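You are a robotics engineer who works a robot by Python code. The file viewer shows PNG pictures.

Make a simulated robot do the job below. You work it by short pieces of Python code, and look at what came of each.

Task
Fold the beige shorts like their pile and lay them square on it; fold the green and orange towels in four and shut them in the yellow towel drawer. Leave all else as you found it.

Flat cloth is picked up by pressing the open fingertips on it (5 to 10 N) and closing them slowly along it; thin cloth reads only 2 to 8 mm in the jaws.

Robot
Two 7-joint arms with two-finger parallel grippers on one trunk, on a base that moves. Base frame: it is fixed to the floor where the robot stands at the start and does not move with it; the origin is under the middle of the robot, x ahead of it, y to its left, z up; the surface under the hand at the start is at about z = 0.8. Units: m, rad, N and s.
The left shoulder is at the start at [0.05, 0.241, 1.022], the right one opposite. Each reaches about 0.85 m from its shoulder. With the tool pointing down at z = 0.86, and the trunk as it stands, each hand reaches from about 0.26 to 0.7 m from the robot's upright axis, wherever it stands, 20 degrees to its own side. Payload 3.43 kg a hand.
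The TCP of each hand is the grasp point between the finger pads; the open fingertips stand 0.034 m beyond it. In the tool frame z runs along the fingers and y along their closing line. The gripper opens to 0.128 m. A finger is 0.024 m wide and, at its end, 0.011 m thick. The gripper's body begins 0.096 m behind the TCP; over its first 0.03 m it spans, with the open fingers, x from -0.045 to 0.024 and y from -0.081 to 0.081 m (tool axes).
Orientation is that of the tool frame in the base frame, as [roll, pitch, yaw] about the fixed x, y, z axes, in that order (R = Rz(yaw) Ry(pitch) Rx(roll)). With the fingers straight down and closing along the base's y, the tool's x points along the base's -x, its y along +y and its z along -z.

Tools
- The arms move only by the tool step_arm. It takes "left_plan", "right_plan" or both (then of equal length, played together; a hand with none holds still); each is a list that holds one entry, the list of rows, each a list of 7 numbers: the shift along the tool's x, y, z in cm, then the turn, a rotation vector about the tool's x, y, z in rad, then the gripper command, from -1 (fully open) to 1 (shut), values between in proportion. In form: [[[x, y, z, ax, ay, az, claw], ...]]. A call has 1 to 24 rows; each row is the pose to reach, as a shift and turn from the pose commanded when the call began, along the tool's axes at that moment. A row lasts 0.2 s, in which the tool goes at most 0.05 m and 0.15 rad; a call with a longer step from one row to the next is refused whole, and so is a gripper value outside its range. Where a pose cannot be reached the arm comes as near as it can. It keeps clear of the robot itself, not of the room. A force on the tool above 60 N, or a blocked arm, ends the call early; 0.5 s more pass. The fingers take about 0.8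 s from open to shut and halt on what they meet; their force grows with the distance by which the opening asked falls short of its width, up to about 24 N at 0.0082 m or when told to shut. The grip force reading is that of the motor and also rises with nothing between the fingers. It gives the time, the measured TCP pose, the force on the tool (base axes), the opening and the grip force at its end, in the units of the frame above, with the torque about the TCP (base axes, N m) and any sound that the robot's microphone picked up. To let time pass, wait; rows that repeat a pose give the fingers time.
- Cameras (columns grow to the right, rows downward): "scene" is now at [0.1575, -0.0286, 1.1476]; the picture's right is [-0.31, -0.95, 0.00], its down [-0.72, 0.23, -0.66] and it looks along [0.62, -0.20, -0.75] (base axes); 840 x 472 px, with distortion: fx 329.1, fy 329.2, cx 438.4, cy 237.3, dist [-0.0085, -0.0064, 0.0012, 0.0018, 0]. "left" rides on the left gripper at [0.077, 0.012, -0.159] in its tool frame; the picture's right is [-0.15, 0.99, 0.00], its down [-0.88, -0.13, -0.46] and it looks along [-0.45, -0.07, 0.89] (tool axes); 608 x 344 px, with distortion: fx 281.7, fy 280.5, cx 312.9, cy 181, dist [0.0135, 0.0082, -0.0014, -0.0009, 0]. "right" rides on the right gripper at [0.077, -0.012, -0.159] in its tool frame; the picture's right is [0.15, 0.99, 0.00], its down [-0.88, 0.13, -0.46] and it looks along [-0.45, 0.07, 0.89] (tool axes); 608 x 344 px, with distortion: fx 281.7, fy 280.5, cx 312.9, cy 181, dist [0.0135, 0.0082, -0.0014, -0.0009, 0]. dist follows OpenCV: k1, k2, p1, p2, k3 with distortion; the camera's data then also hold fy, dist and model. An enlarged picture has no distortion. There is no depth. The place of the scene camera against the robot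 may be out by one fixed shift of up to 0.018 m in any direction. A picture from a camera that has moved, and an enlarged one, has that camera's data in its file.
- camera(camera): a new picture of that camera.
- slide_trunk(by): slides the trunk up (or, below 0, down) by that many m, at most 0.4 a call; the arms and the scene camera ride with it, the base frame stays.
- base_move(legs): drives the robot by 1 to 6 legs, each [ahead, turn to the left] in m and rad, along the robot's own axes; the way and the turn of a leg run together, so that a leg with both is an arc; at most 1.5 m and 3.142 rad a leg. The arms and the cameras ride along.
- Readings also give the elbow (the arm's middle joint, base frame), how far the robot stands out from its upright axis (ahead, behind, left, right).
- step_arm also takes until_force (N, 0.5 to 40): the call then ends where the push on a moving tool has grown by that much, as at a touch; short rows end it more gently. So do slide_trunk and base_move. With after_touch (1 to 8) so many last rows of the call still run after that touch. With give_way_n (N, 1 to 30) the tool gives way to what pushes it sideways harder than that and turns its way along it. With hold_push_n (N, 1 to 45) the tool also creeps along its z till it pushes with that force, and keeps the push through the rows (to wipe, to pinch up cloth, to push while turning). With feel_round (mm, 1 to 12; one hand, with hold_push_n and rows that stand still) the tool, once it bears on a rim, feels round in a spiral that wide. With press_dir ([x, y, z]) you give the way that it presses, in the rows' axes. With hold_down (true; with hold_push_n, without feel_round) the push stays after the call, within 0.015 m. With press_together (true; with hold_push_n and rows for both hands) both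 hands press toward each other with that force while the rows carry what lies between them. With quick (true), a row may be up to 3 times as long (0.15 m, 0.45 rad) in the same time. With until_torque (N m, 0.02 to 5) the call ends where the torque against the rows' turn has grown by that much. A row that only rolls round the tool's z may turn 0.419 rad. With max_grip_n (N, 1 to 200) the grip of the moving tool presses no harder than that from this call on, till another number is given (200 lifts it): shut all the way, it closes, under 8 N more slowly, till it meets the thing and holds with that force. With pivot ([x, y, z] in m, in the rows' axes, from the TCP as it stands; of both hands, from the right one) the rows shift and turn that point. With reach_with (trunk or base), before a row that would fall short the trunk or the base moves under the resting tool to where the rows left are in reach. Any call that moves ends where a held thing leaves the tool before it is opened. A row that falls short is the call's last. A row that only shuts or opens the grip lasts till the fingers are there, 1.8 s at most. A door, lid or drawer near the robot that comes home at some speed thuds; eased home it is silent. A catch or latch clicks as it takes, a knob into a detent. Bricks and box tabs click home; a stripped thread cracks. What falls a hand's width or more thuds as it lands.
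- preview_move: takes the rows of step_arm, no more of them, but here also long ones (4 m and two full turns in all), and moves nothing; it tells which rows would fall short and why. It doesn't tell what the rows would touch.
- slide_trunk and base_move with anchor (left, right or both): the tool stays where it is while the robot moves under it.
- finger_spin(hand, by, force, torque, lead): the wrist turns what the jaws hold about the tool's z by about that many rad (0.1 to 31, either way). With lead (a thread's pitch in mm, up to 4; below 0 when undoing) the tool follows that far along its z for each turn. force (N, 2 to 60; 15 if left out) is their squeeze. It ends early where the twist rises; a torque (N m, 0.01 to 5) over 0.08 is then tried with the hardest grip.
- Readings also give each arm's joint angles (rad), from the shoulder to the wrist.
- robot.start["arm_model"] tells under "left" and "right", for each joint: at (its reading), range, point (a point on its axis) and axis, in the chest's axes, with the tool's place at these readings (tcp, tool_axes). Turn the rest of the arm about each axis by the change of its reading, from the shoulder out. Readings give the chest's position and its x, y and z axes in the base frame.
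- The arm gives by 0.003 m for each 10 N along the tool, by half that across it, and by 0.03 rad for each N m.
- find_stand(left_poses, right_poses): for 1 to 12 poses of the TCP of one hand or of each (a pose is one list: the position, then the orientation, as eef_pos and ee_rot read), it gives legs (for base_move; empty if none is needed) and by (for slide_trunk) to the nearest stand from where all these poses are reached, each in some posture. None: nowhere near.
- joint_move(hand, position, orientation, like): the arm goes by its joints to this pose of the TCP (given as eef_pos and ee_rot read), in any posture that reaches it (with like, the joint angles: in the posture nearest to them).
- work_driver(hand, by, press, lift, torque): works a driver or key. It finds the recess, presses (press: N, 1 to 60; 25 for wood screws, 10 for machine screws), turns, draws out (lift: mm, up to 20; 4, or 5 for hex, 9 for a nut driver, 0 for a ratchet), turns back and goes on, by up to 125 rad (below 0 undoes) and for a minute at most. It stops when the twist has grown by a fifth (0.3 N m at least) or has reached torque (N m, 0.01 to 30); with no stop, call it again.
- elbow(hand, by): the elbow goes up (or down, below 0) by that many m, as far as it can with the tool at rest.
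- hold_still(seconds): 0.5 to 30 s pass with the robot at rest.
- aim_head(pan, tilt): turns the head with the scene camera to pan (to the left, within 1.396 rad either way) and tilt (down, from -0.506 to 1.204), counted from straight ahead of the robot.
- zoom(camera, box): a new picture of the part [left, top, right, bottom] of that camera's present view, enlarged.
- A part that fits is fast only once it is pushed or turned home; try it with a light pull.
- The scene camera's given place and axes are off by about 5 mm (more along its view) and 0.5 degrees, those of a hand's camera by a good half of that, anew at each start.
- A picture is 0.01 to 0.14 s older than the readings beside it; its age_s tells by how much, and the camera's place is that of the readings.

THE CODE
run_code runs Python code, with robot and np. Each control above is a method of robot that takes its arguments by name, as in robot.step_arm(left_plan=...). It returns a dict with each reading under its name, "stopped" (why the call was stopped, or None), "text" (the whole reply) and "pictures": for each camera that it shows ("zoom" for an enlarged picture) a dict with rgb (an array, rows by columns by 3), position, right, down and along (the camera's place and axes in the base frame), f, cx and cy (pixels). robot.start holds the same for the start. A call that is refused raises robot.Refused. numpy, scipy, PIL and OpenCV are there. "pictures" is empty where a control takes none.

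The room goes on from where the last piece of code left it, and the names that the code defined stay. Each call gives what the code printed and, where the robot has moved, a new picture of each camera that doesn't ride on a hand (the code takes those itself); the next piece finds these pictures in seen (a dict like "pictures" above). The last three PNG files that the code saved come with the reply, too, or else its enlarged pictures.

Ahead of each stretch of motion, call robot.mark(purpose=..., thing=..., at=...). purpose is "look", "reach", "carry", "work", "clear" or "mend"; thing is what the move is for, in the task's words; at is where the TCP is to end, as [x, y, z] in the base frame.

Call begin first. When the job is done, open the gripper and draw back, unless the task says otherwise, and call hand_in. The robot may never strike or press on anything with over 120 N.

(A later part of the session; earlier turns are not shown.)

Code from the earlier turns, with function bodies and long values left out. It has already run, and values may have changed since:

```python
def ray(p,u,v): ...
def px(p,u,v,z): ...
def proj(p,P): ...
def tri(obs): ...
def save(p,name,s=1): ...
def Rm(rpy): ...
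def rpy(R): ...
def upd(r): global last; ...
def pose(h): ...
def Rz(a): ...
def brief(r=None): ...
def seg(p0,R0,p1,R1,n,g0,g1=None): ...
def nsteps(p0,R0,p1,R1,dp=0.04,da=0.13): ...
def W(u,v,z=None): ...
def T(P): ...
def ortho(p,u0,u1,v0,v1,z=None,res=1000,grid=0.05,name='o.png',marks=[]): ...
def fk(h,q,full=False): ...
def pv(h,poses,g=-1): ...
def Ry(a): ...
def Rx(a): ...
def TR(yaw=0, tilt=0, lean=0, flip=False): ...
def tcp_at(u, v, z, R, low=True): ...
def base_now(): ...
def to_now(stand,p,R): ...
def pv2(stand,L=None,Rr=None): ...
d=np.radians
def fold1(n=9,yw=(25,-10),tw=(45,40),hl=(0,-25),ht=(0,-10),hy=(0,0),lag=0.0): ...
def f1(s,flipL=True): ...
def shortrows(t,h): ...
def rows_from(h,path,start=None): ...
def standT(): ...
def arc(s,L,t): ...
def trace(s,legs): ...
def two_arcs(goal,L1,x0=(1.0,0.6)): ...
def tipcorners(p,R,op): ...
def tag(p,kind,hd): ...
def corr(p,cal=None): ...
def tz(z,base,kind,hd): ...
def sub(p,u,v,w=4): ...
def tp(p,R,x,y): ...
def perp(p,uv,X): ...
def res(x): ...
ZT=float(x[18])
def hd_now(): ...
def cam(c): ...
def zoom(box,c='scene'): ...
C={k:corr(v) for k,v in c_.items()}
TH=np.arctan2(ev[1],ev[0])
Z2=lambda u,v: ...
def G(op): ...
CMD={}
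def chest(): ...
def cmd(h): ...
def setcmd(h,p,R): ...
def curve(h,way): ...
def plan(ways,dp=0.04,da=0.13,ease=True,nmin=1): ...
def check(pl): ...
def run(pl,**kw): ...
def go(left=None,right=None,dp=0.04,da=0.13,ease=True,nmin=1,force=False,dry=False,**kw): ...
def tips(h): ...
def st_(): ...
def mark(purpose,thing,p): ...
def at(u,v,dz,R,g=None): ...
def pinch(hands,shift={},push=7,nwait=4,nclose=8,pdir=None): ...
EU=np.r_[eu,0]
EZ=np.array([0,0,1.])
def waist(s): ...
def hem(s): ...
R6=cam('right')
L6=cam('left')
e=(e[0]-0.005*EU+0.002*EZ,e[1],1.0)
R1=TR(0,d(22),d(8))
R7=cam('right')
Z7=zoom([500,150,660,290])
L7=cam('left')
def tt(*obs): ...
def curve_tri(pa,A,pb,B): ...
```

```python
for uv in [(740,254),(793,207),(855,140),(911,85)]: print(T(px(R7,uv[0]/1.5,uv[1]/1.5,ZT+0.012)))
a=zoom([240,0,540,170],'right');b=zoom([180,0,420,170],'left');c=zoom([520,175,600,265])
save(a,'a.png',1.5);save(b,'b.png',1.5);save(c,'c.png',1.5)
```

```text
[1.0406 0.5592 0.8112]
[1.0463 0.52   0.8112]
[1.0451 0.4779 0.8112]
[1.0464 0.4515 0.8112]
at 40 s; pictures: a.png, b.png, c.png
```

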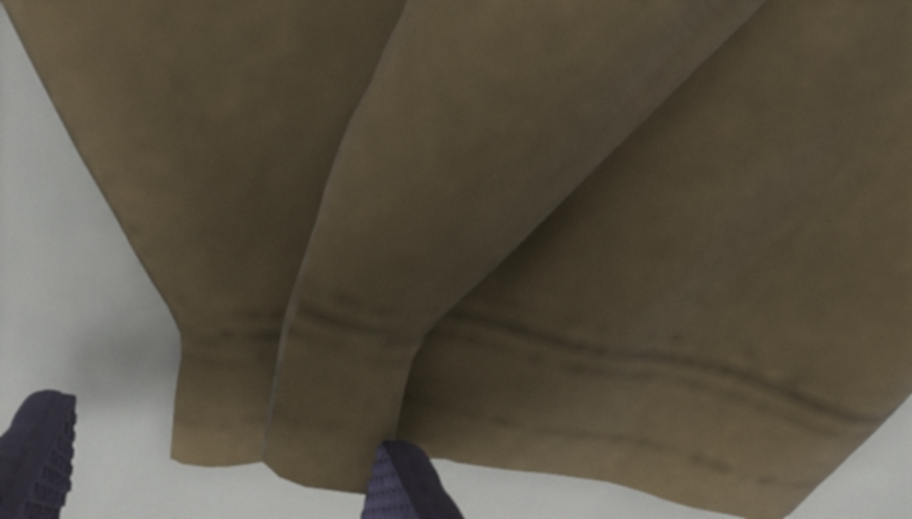

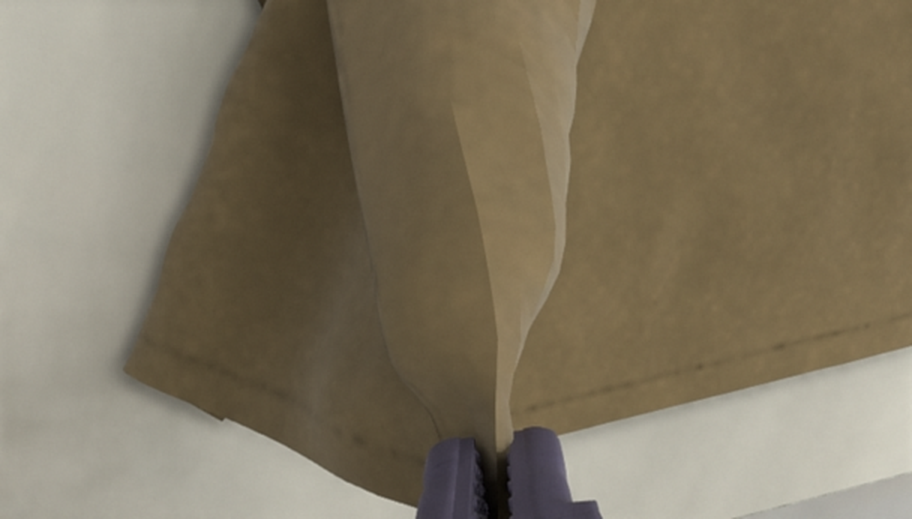

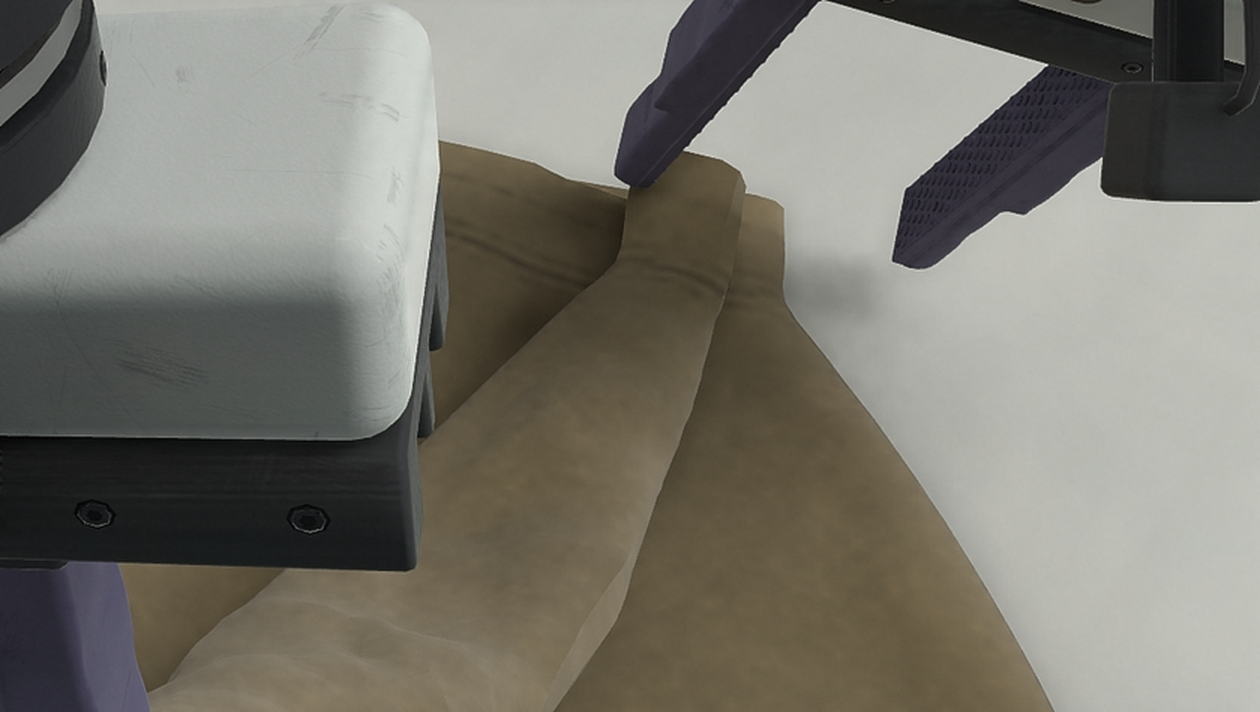

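```python
R1=TR(0,d(22),d(-6));g=G(0.07)
mark('work','beige shorts',at(0.81,0.492,0.02,R1)[0])
go(right=[at(0.892,0.50,0.03,R1,g),at(0.892,0.492,0.0165,R1,g),at(0.85,0.495,0.0165,R1,g),at(0.812,0.50,0.021,R1,g)],dp=0.013);st_()
save(cam('right'),'r.png',1.5);save(zoom([500,150,660,290]),'z.png')
```

```text
t 42.8 stand [ 0.9478 -0.2277  0.7334] chest z 1.2223
  left tip [1.0149 0.125  0.9718] F [1.4, -1.2, -1.0] open 0.0065 ff 5.3 q [1.581, -0.169, -1.55, 1.457, -1.389, 1.388, 0.885]
  right tip [0.8104 0.4992 0.8177] F [-2.2, 0.6, 1.3] open 0.07 ff 0.3 q [1.222, 1.368, -1.642, 1.552, -2.065, 1.038, -2.033]
at 43 s; pictures: scene, r.png, z.png
```

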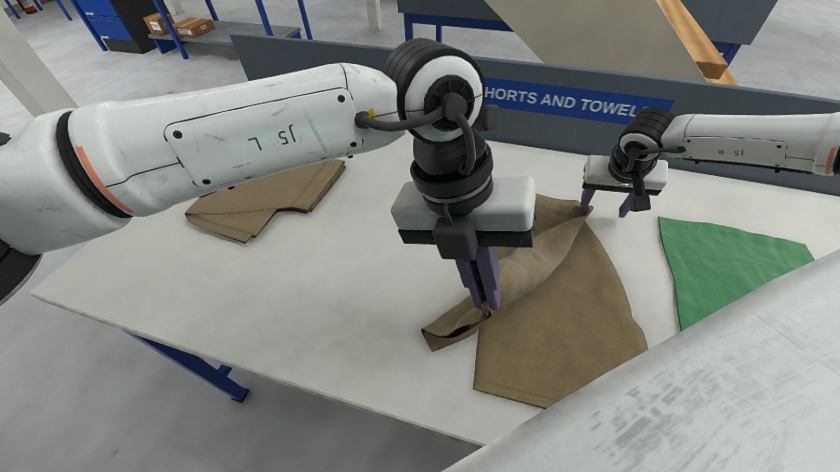

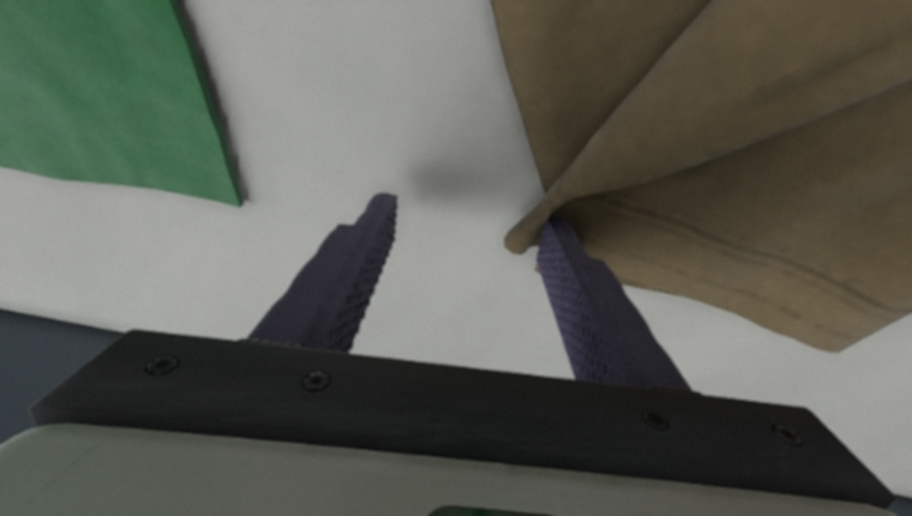

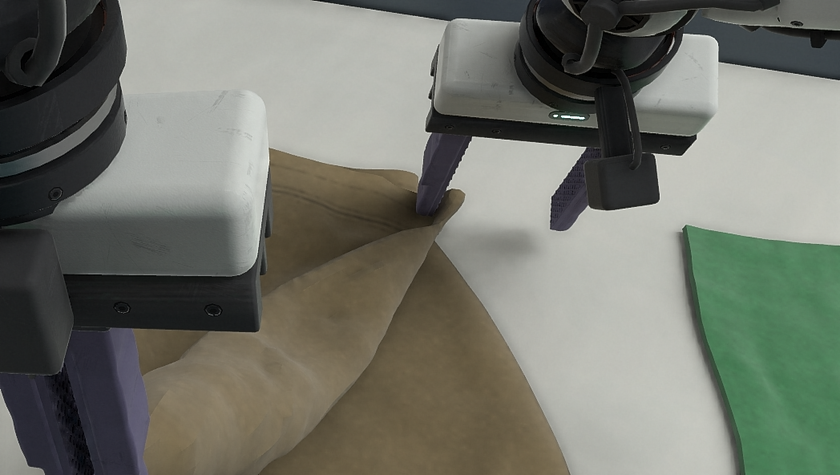

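```python
def rb(x,y,z):
    b,h=base_now();return b+Rz(h)@np.array([x,y,z])
def RB(yaw=0,tilt=0,lean=0,flip=False): return TR(hd_now()-TH+yaw,tilt,lean,flip)
tgt=rb(0.42,-0.45,0.97)
mark('clear','beige shorts',tgt)
go(right=[at(0.797,0.503,0.05,R1,g),(tgt,RB(d(0)),g)],dp=0.035);st_()
S8=cam('scene');save(zoom([430,150,680,370]),'z.png',1.2)
```

```text
t 45.3 stand [ 0.9478 -0.2277  0.7334] chest z 1.2223
  left tip [1.015  0.1251 0.9718] F [1.1, -0.8, -1.1] open 0.0065 ff 5.1 q [1.581, -0.169, -1.55, 1.457, -1.389, 1.389, 0.885]
  right tip [0.8938 0.3851 0.9327] F [-0.3, 0.1, -0.1] open 0.07 ff 0.0 q [1.393, 1.358, -1.426, 1.742, -1.614, 1.55, -2.759]
at 45 s; pictures: scene, z.png
```

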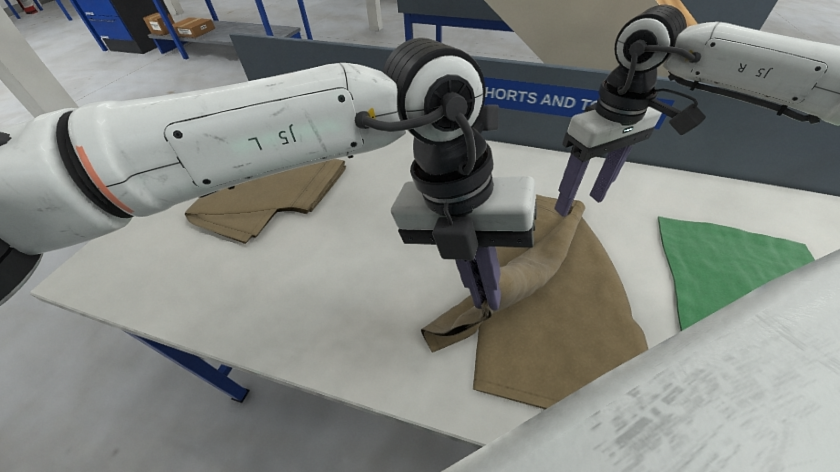

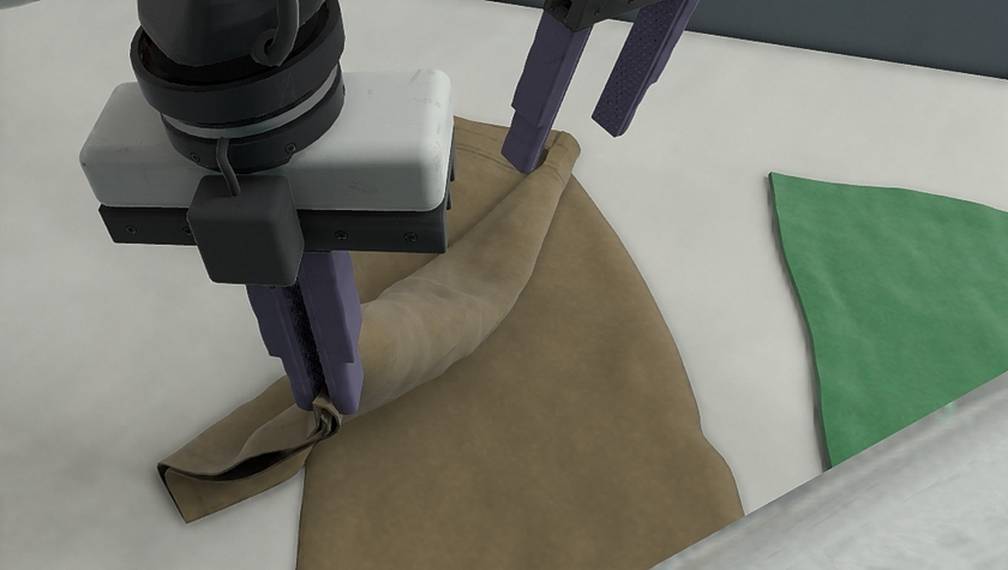

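```python
mark('work','beige shorts',hem(1.0)[0])
turn=d(-20)-standT()[2]
r=upd(robot.base_move(legs=[[0.0,float(turn)]],anchor='left'));print(r['stopped']);CMD.pop('left',None);st_()
upd(robot.aim_head(pan=0.15,tilt=0.85))
def hem2(s,leanE=28):
    a=np.pi*s
    R=TR(0,0,d(np.interp(s,[0,0.54,0.7,1],[0,-15,0,leanE])),flip=True)
    return (tcp_at(1.047+0.003*s+0.268*np.cos(a),0.09+0.035*np.sin(a)**2,ZT+0.004+0.016*s+0.165*np.sin(a),R),R,1.0)
go([hem2(s) for s in (0.62,0.7,0.8,0.9,1.0)],dry=True)
save(cam('left'),'l.png',1.5)
```

```text
None
t 54.6 stand [ 0.9487 -0.2281 -0.3506] chest z 1.2238
  left tip [1.0143 0.1245 0.9714] F [-0.5, -3.3, -0.3] open 0.0065 ff 5.2 q [1.6, 1.246, -1.566, 2.496, -1.545, 1.319, 1.606]
  right tip [0.382  0.0129 0.9329] F [-1.1, 0.3, 0.8] open 0.07 ff 0.0 q [1.377, 1.358, -1.412, 1.744, -1.621, 1.55, -2.756]
10 rows: left hand would fall short: row 10 (row 10: the arm would meet the robot's body; short by 0.016 m and 0.052 rad; the last pose is in reach with the trunk moved by -0.1 m; with reach_with the robot looks for a place from which the rows are in reach)
at 56 s; pictures: scene, l.png
```

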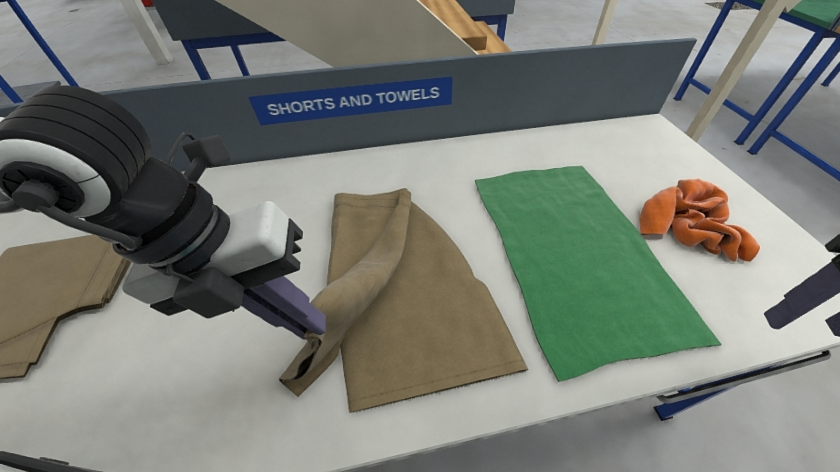

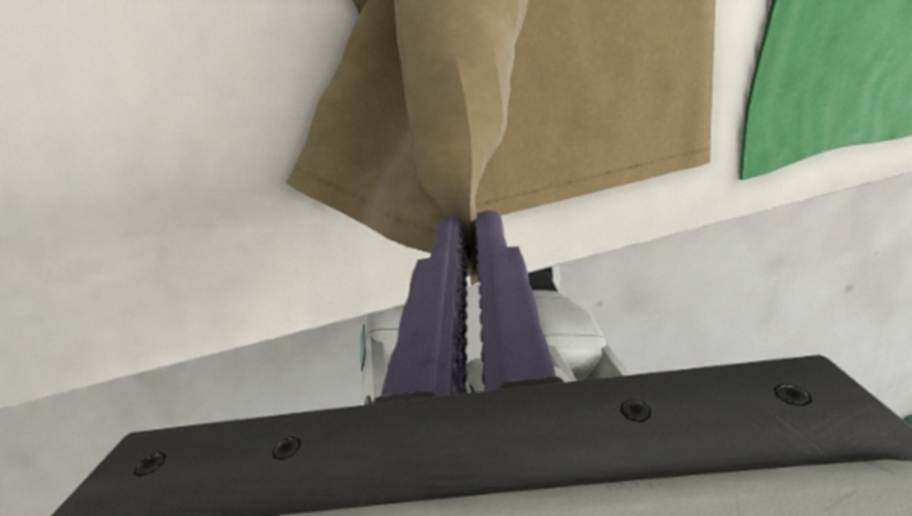

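```python
go([hem2(s,20) for s in (0.62,0.7,0.8,0.9,1.0)],dp=0.022);st_()
save(cam('left'),'l.png',1.5);save(zoom([290,170,590,420]),'z.png',1.3)
```

```text
t 59.5 stand [ 0.9487 -0.2281 -0.3506] chest z 1.2228
  left tip [0.7823 0.0896 0.8192] F [0.5, 0.7, 1.4] open 0.0063 ff 5.1 q [1.391, -0.232, -1.871, 1.22, -1.564, 1.606, 1.831]
  right tip [0.382  0.0129 0.933 ] F [0.3, 0.5, 0.8] open 0.07 ff 0.1 q [1.379, 1.358, -1.41, 1.745, -1.621, 1.553, -2.756]
at 59 s; pictures: scene, l.png, z.png
```

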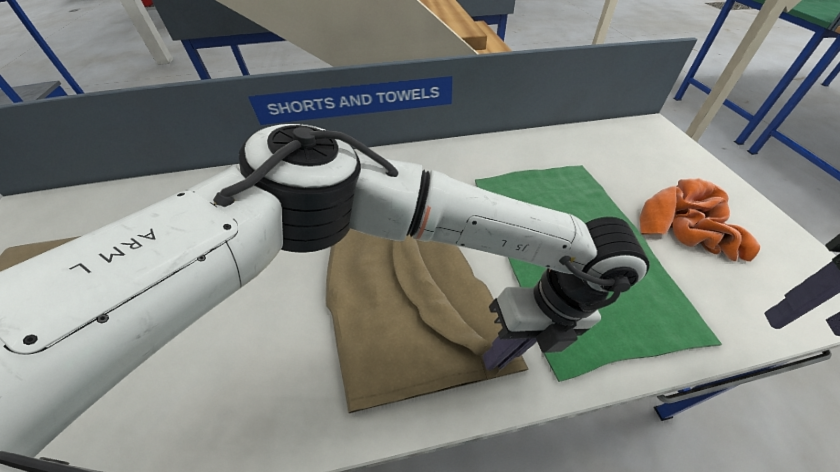

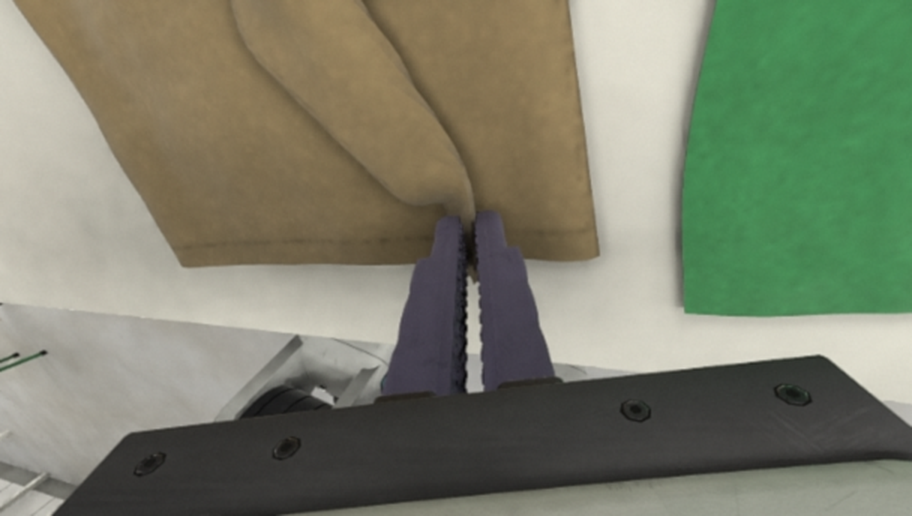

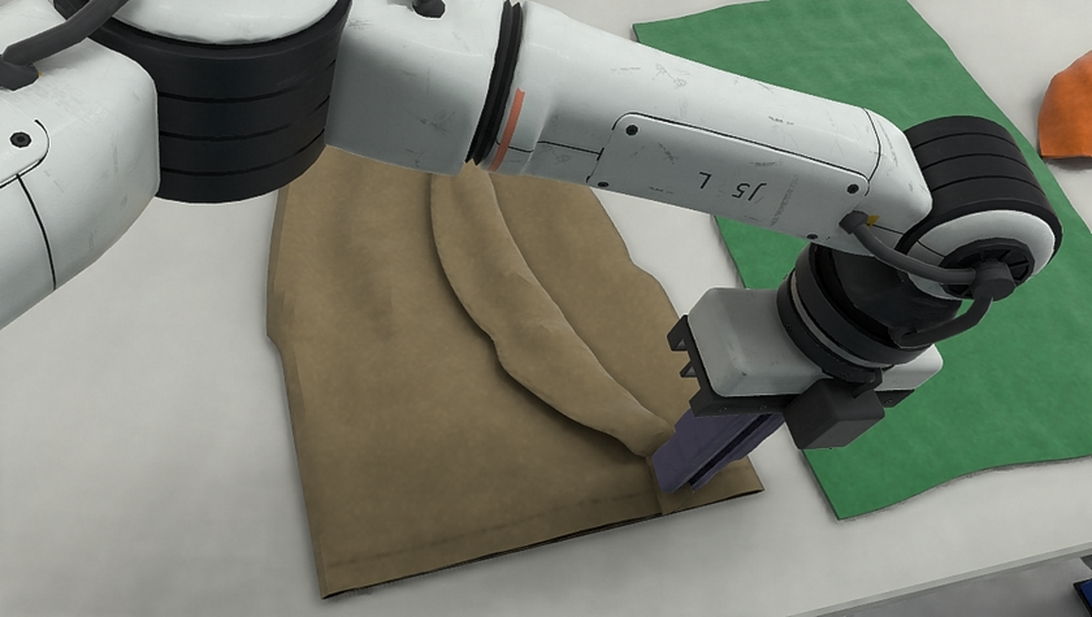

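```python
S9=cam('scene');L9=cam('left');Z9=zoom([290,170,590,420]);R9=cam('right')
k=1.3
curve_tri(L9,[(235/1.5,5/1.5),(245/1.5,45/1.5),(320/1.5,125/1.5),(400/1.5,197/1.5)],Z9,[(a/k,b/k) for a,b in [(430,180),(437,260),(468,312),(495,340),(502,368),(560,412),(620,440),(648,455)]])
ortho(Z9,0.65,1.12,0.02,0.6,z=ZT+0.014,res=1500,name='o.png')
ortho(L9,0.65,1.12,0.02,0.6,z=ZT+0.014,res=1500,name='o2.png')
```

```text
[0.8867 0.2032 0.0121] 0.0001
[0.8837 0.1866 0.0177] 0.0002
[0.8527 0.1479 0.0201] 0.0002
[0.8128 0.1123 0.0273] 0.0
at 59 s; pictures: o.png, o2.png
```

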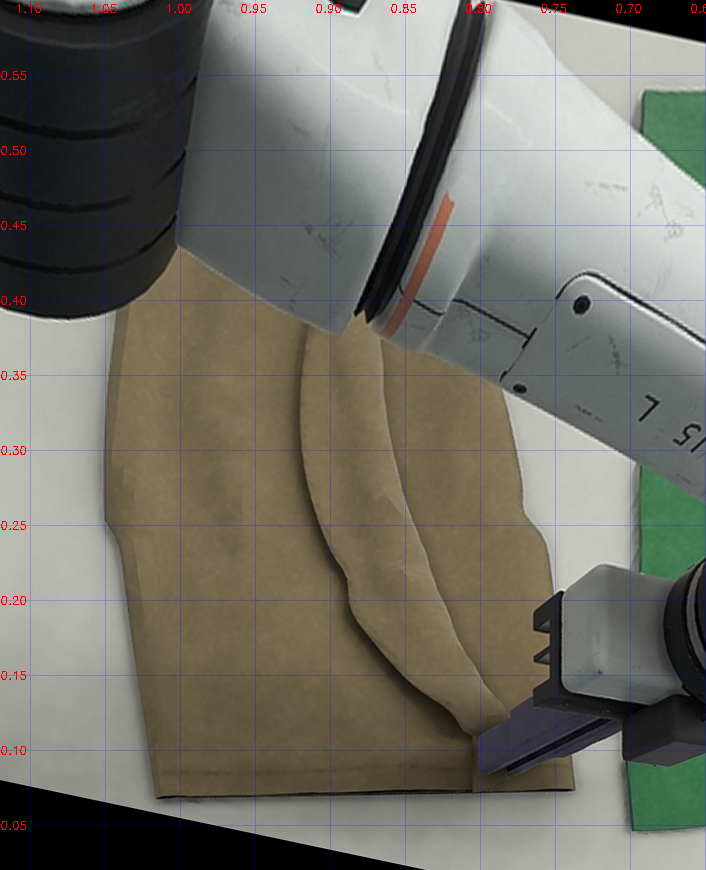

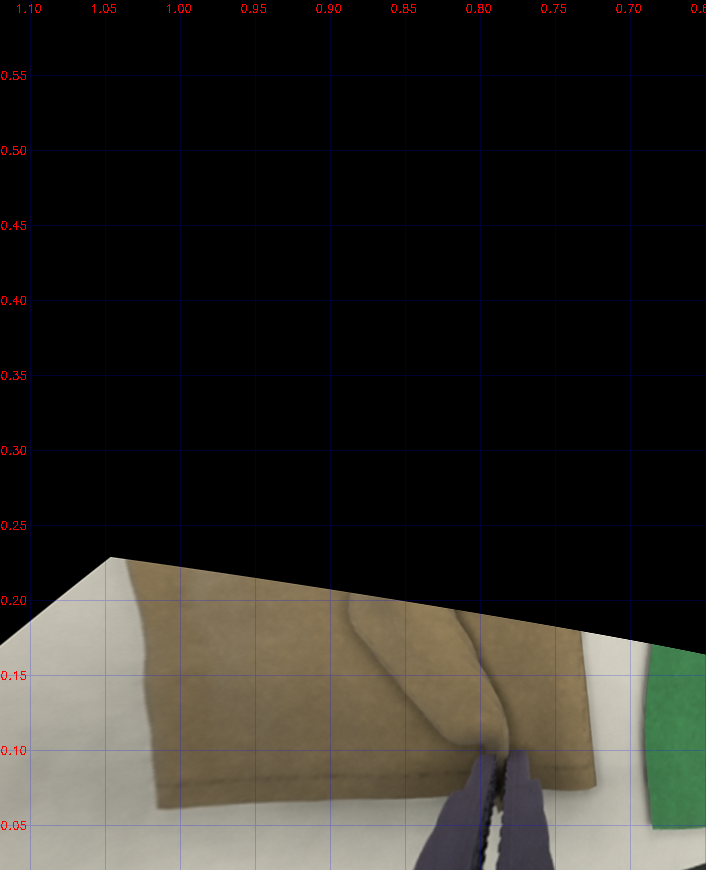

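```python
RK=TR(d(103))   # camera toward -u, closing line along the roll
Ra=TR(0,0,d(6),flip=True)
mark('clear','beige shorts',at(0.755,0.09,0.03,Ra)[0])
go(left=[at(0.757,0.09,0.027,Ra,G(0.06))],dp=0.012,nmin=4)
mark('mend','beige shorts',at(0.93,0.262,0.02,RK)[0])
go(left=[at(0.76,0.10,0.065,TR(d(170)),G(0.07)),at(0.90,0.25,0.06,TR(d(110)),-1),at(0.932,0.262,0.022,RK,-1)]);st_()
L10=cam('left');save(L10,'l.png',1.5);ortho(L10,0.65,1.12,0.02,0.6,z=ZT+0.014,res=1500,name='o2.png')
```

```text
t 64.1 stand [ 0.9487 -0.2281 -0.3506] chest z 1.2232
  left tip [0.9326 0.2622 0.8202] F [-0.3, -1.5, 1.4] open 0.1276 ff 0.0 q [1.478, 0.588, -1.869, 1.655, -1.681, 1.23, 0.105]
  right tip [0.3818 0.0129 0.9328] F [0.2, 0.0, 0.4] open 0.07 ff 0.1 q [1.379, 1.358, -1.41, 1.745, -1.621, 1.552, -2.756]
at 64 s; pictures: scene, l.png, o2.png
```

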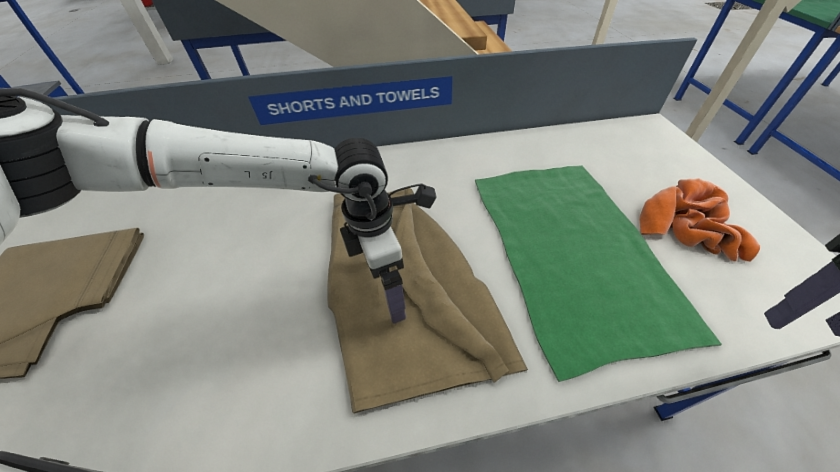

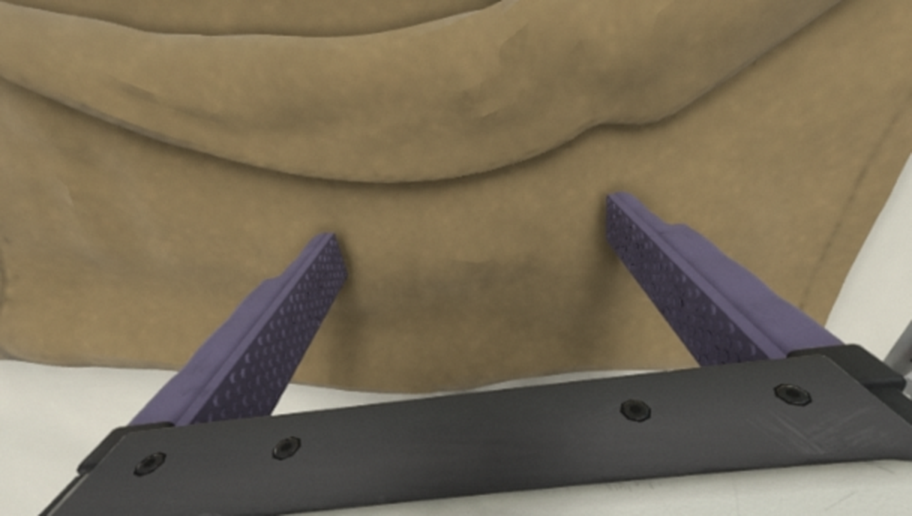

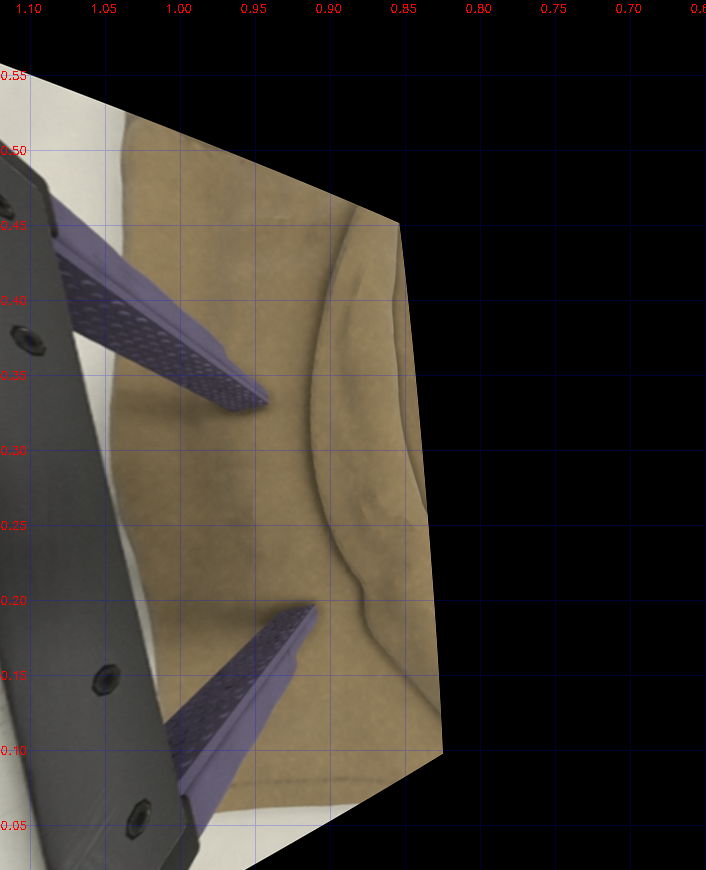

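```python
mark('mend','beige shorts',at(0.775,0.272,0.014,RK)[0])
go(left=[at(0.922,0.263,0.012,RK,-1),at(0.88,0.267,0.012,RK,-1),at(0.83,0.271,0.013,RK,-1),at(0.79,0.274,0.015,RK,-1)],dp=0.013);st_()
L10=cam('left');save(L10,'l.png',1.5);save(zoom([290,170,590,420]),'z.png',1.3)
```

```text
t 66.8 stand [ 0.9487 -0.2281 -0.3506] chest z 1.2232
  left tip [0.7899 0.274  0.8143] F [-1.0, -1.0, -0.1] open 0.1278 ff 0.0 q [1.41, 0.122, -1.792, 1.114, -1.607, 1.286, 0.024]
  right tip [0.3819 0.0129 0.9329] F [0.2, 0.1, 0.2] open 0.07 ff 0.0 q [1.379, 1.358, -1.41, 1.745, -1.621, 1.552, -2.756]
at 67 s; pictures: scene, l.png, z.png
```

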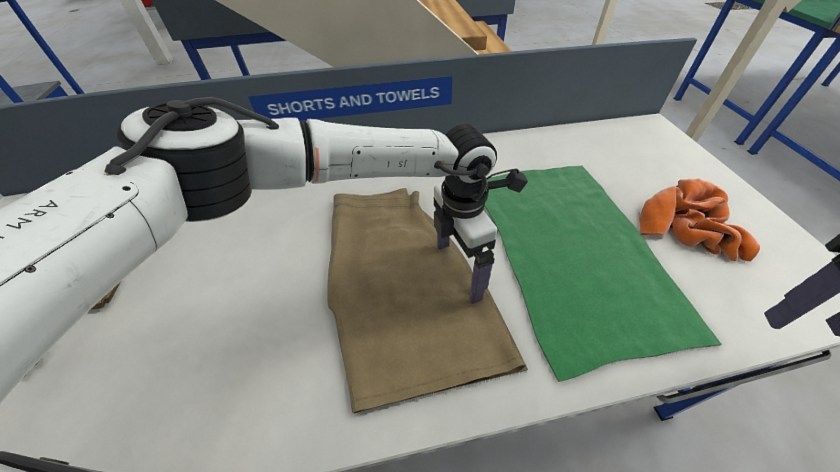

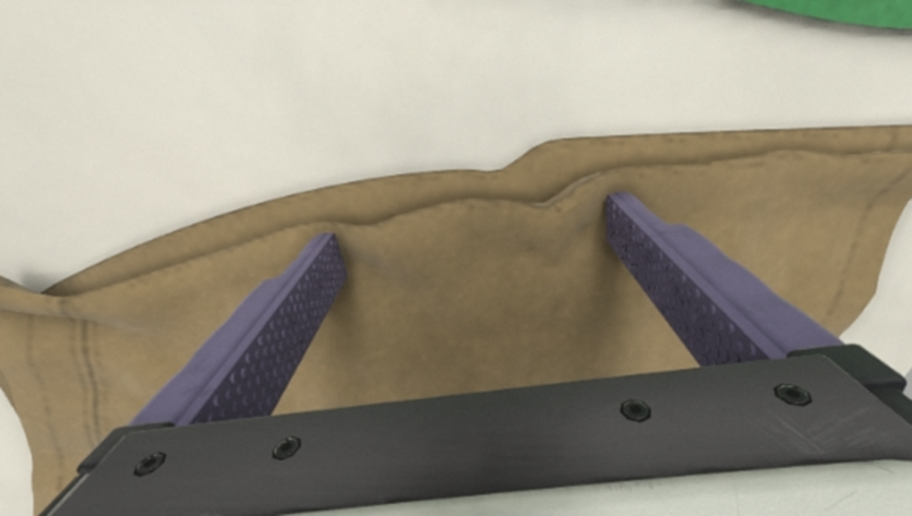

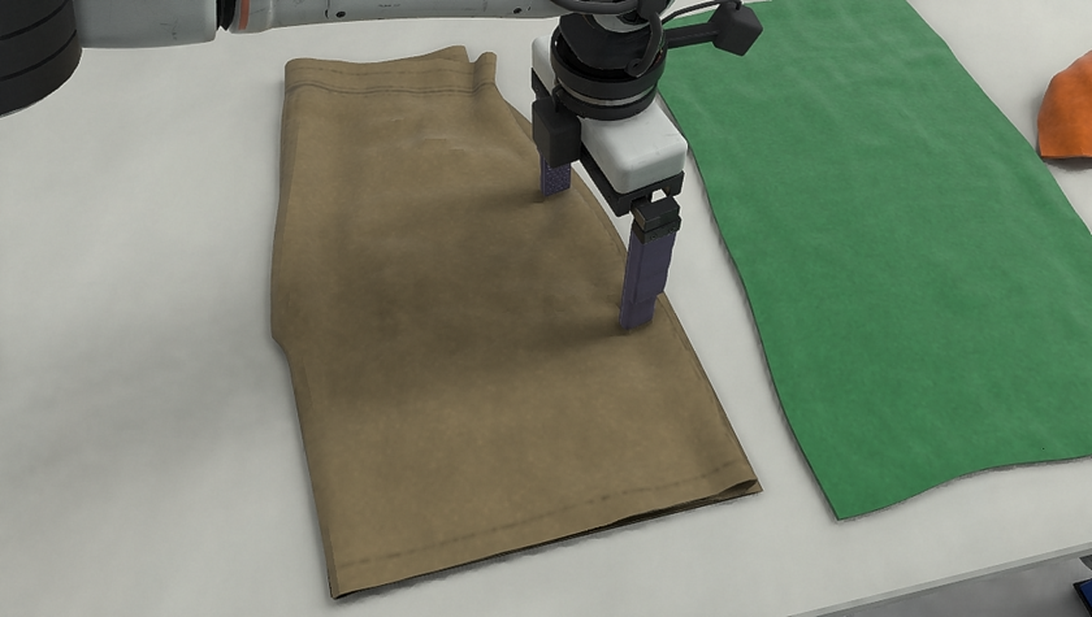

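```python
X,e=tri([(L6,620/1.5,254/1.5),(L7,567/1.5,262/1.5)]);X2,e2=tri([(L6,733/1.5,348/1.5),(L7,670/1.5,358/1.5)])
b=W(0.9478,-0.2277,0)
for Xq in (X,X2): print('base pt',Rz(-0.344)@(Xq-b))
print('leg foot',T(px(C['S3'],240,402,0)),T(px(C['S3'],231,398,0)),T(px(C['S3'],249,391,0)),T(px(C['S1'],317,234,0)),T(px(C['S0'],35,335,0)),T(px(C['S0'],523,372,0)))
def lay(s,tl0=33,tl1=18,tr=32,ll=-12):
    u=1.44+0.255*s;z=0.33-0.29*s
    Rl=TR(0,d(tl0+(tl1-tl0)*s),d(ll*(1-s)));Rr=TR(0,d(tr),0,flip=True)
    return at(u,0.497,z,Rl),at(u,0.275,z,Rr)
for stand in [(1.54,-0.19,0),(1.52,-0.19,d(5)),(1.57,-0.19,d(-5)),(1.55,-0.175,0),(1.6,-0.19,d(-12))]:
    P=[lay(s) for s in np.linspace(0,1,6)]
    l0=[(W(stand[0]+0.3,0.25,1.15),TR(stand[2]))];r0=[(W(stand[0]-0.3,0.2,1.15),TR(stand[2]-d(90)))]
    print(stand,pv2(stand,l0+[p[0][:2] for p in P],r0+[p[1][:2] for p in P])[:600])
```

```text
base pt [-0.0028 -0.196   0.6324]
base pt [-0.0572 -0.1859  0.8303]
leg foot [1.8396 0.0255 0.    ] [1.8823 0.0278 0.    ] [1.8311 0.0691 0.    ] [1.8357 0.0409 0.    ] [1.8539 0.0287 0.    ] [0.0389 0.0285 0.    ]
(1.54, -0.19, 0) every row is in reach
(1.52, -0.19, np.float64(0.08726646259971647)) every row is in reach
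(1.57, -0.19, np.float64(-0.08726646259971647)) every row is in reach
(1.55, -0.175, 0) every row is in reach
(1.6, -0.19, np.float64(-0.20943951023931956)) right hand would fall short: row 7 (row 7: the arm would meet the robot's body; short by 0.01 m and 0.0 rad; no clear posture reaches the last pose from here; it does with the tool turned by [0.192, -0.105, 0.14] rad about the base axes; with reach_with the robot looks for a place from which the rows are in reach)
at 67 s; pictures: scene
```

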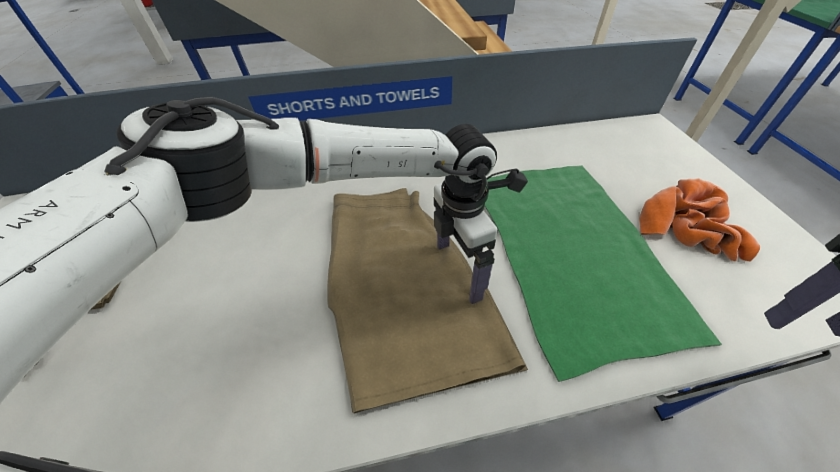

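```python
RPL=TR(d(90),d(14));RPR=TR(d(90),d(27),0,flip=True);g=G(0.066)
mark('mend','beige shorts',at(0.765,0.276,0.025,RK)[0])
go(left=[at(0.772,0.275,0.016,RK,-1),at(0.765,0.276,0.04,RK,-1)],dp=0.015)
Lw=[at(0.90,0.272,0.075,TR(d(95),d(8))),at(1.012,0.27,0.04,RPL,g)]
Rw=[at(0.58,0.16,0.11,TR(d(-60))),at(0.80,0.27,0.04,RPR,g)]
mark('reach','beige shorts',Lw[-1][0])
go(Lw,Rw);st_()
L11=cam('left');R11=cam('right');S11=cam('scene')
ortho(L11,0.65,1.12,0.02,0.6,z=ZT+0.008,res=1500,name='o.png');ortho(R11,0.65,1.12,0.02,0.6,z=ZT+0.008,res=1500,name='o2.png');ortho(zoom([290,170,590,420]),0.65,1.12,0.02,0.6,z=ZT+0.008,res=1500,name='o3.png')
```

```text
t 71.2 stand [ 0.9487 -0.2281 -0.3506] chest z 1.2253
  left tip [1.012  0.2698 0.8392] F [-0.4, -0.7, 1.3] open 0.0659 ff 0.0 q [1.546, 0.66, -1.923, 1.695, -1.674, 1.449, -0.154]
  right tip [0.8001 0.2697 0.8391] F [0.6, -0.9, 0.5] open 0.067 ff 0.0 q [1.178, 0.178, -1.33, 1.033, -1.557, 1.309, -1.169]
at 71 s; pictures: scene, o.png, o2.png, o3.png
```

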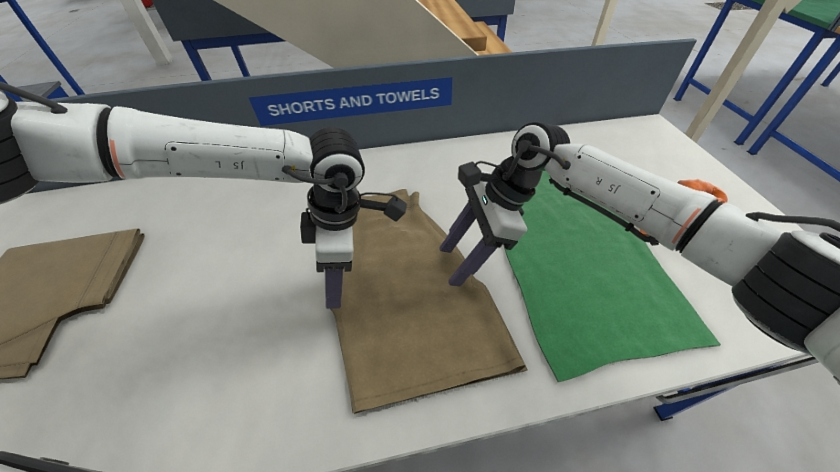

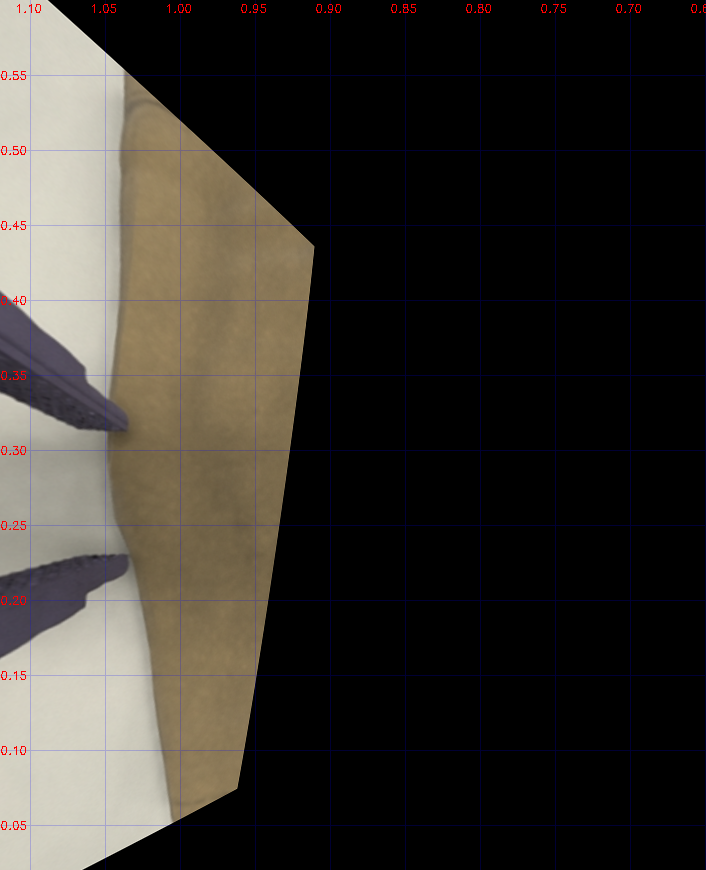

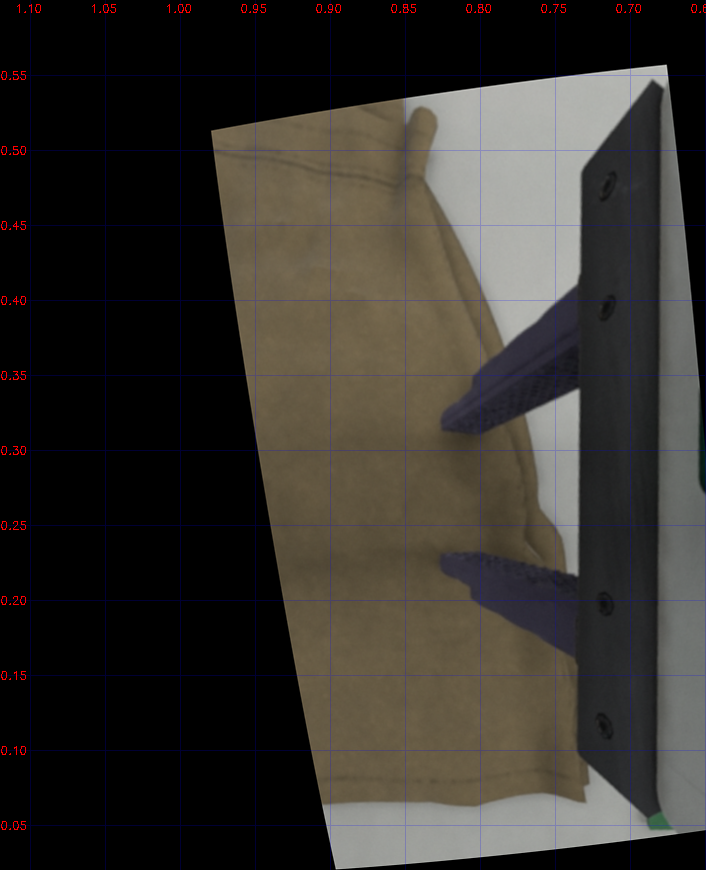

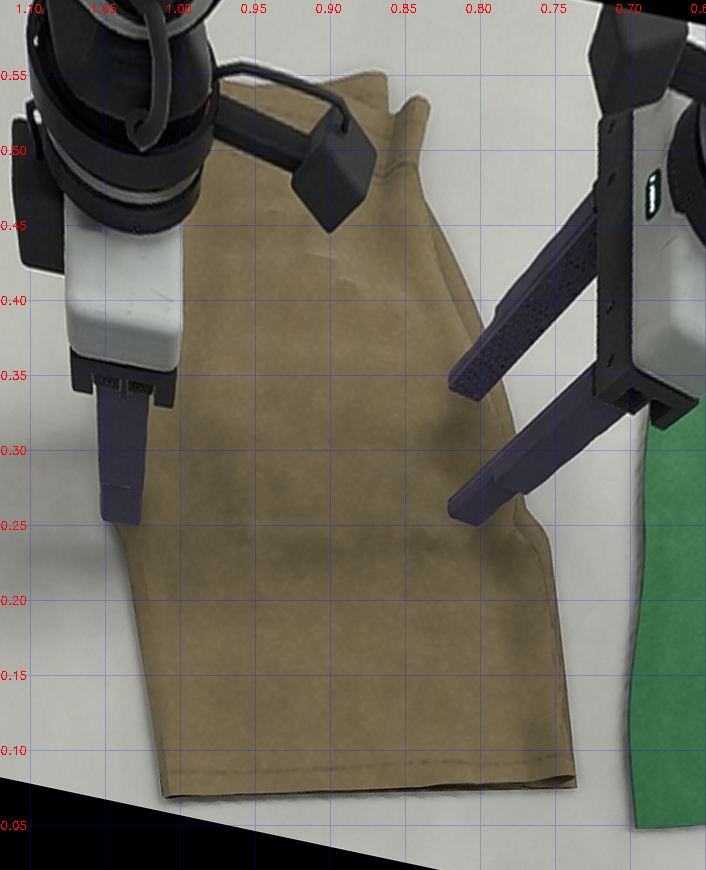

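```python
mark('reach','beige shorts',at(1.003,0.268,0.008,RPL)[0])
go([at(1.003,0.268,0.013,RPL)],[at(0.795,0.268,0.013,RPR)],dp=0.012)
mark('work','beige shorts',at(1.003,0.268,0.006,RPL)[0])
pinch(['left','right'],push=9,nwait=5,nclose=11);st_()
save(cam('left'),'l.png',1.5);save(cam('right'),'r.png',1.5);save(zoom([290,170,590,420]),'z.png',1.3)
```

```text
t 77.7 stand [ 0.9487 -0.2281 -0.3506] chest z 1.2253
  left tip [1.005  0.2669 0.8045] F [-2.0, -0.3, 8.1] open 0.0103 ff 22.9 q [1.475, 0.62, -1.943, 1.648, -1.731, 1.389, -0.136]
  right tip [0.8038 0.2697 0.8038] F [2.0, -1.8, 10.5] open 0.0115 ff 24.0 q [1.127, 0.143, -1.346, 0.951, -1.569, 1.255, -1.239]
at 78 s; pictures: scene, l.png, r.png, z.png
```

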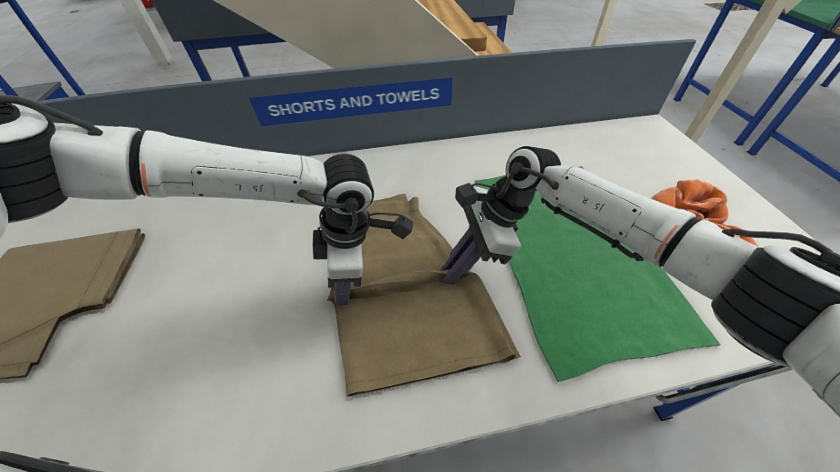

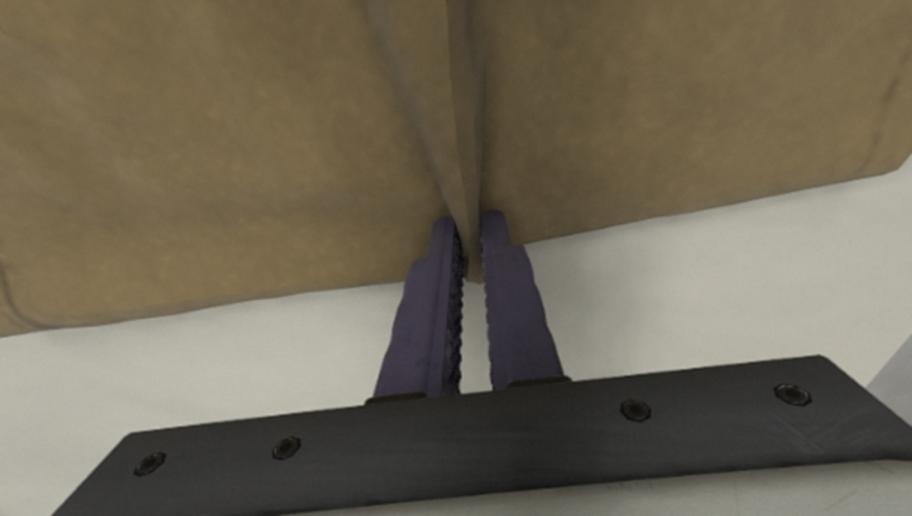

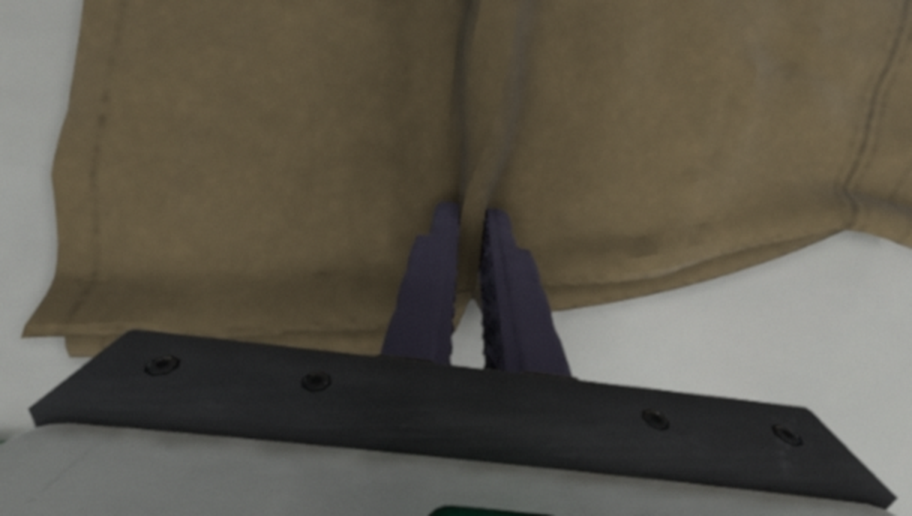

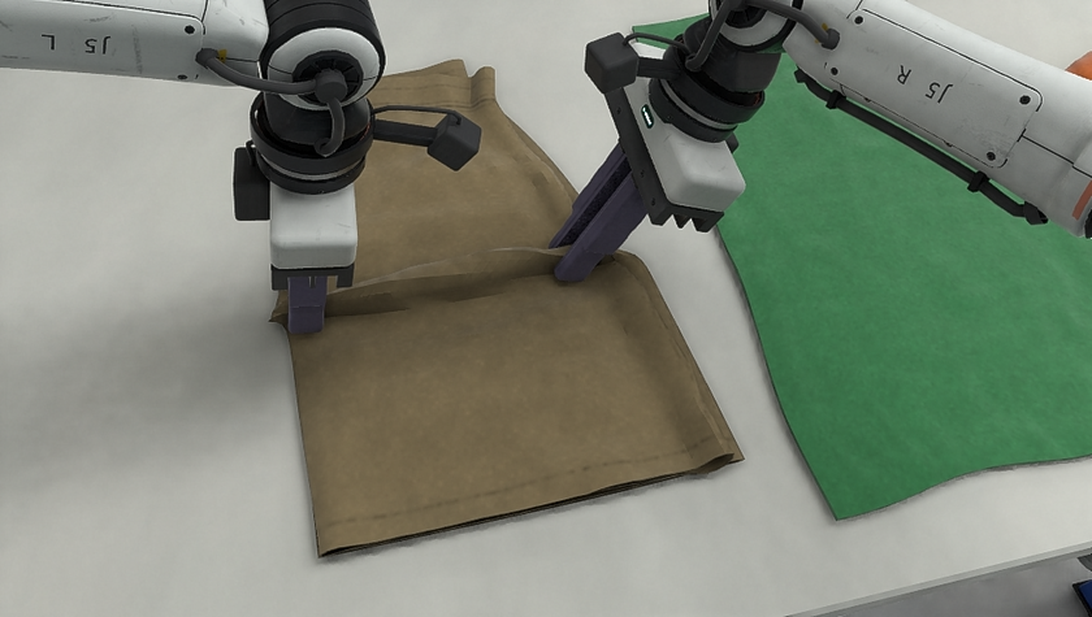

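```python
mark('work','beige shorts',at(1.005,0.268,0.33,RPL)[0])
go([at(1.005,0.268,0.03,RPL,1),at(1.005,0.268,0.33,RPL,1)],[at(0.801,0.269,0.03,RPR,1),at(0.80,0.268,0.33,RPR,1)],dp=0.022);st_()
save(cam('left'),'l.png',1.5);save(cam('right'),'r.png',1.5);save(zoom([250,40,600,340]),'z.png',1.3)
```

```text
t 81.0 stand [ 0.9487 -0.2281 -0.3506] chest z 1.2239
  left tip [1.0047 0.2711 1.1252] F [-1.8, -0.2, -2.7] open 0.0065 ff 14.0 q [2.204, 0.6, -1.932, 1.602, -1.131, 1.822, -0.319]
  right tip [0.7995 0.2683 1.1228] F [0.0, 0.2, -0.4] open 0.011 ff 24.5 q [1.644, 0.141, -1.15, 1.014, -1.326, 1.73, -0.953]
at 82 s; pictures: scene, l.png, r.png, z.png
```

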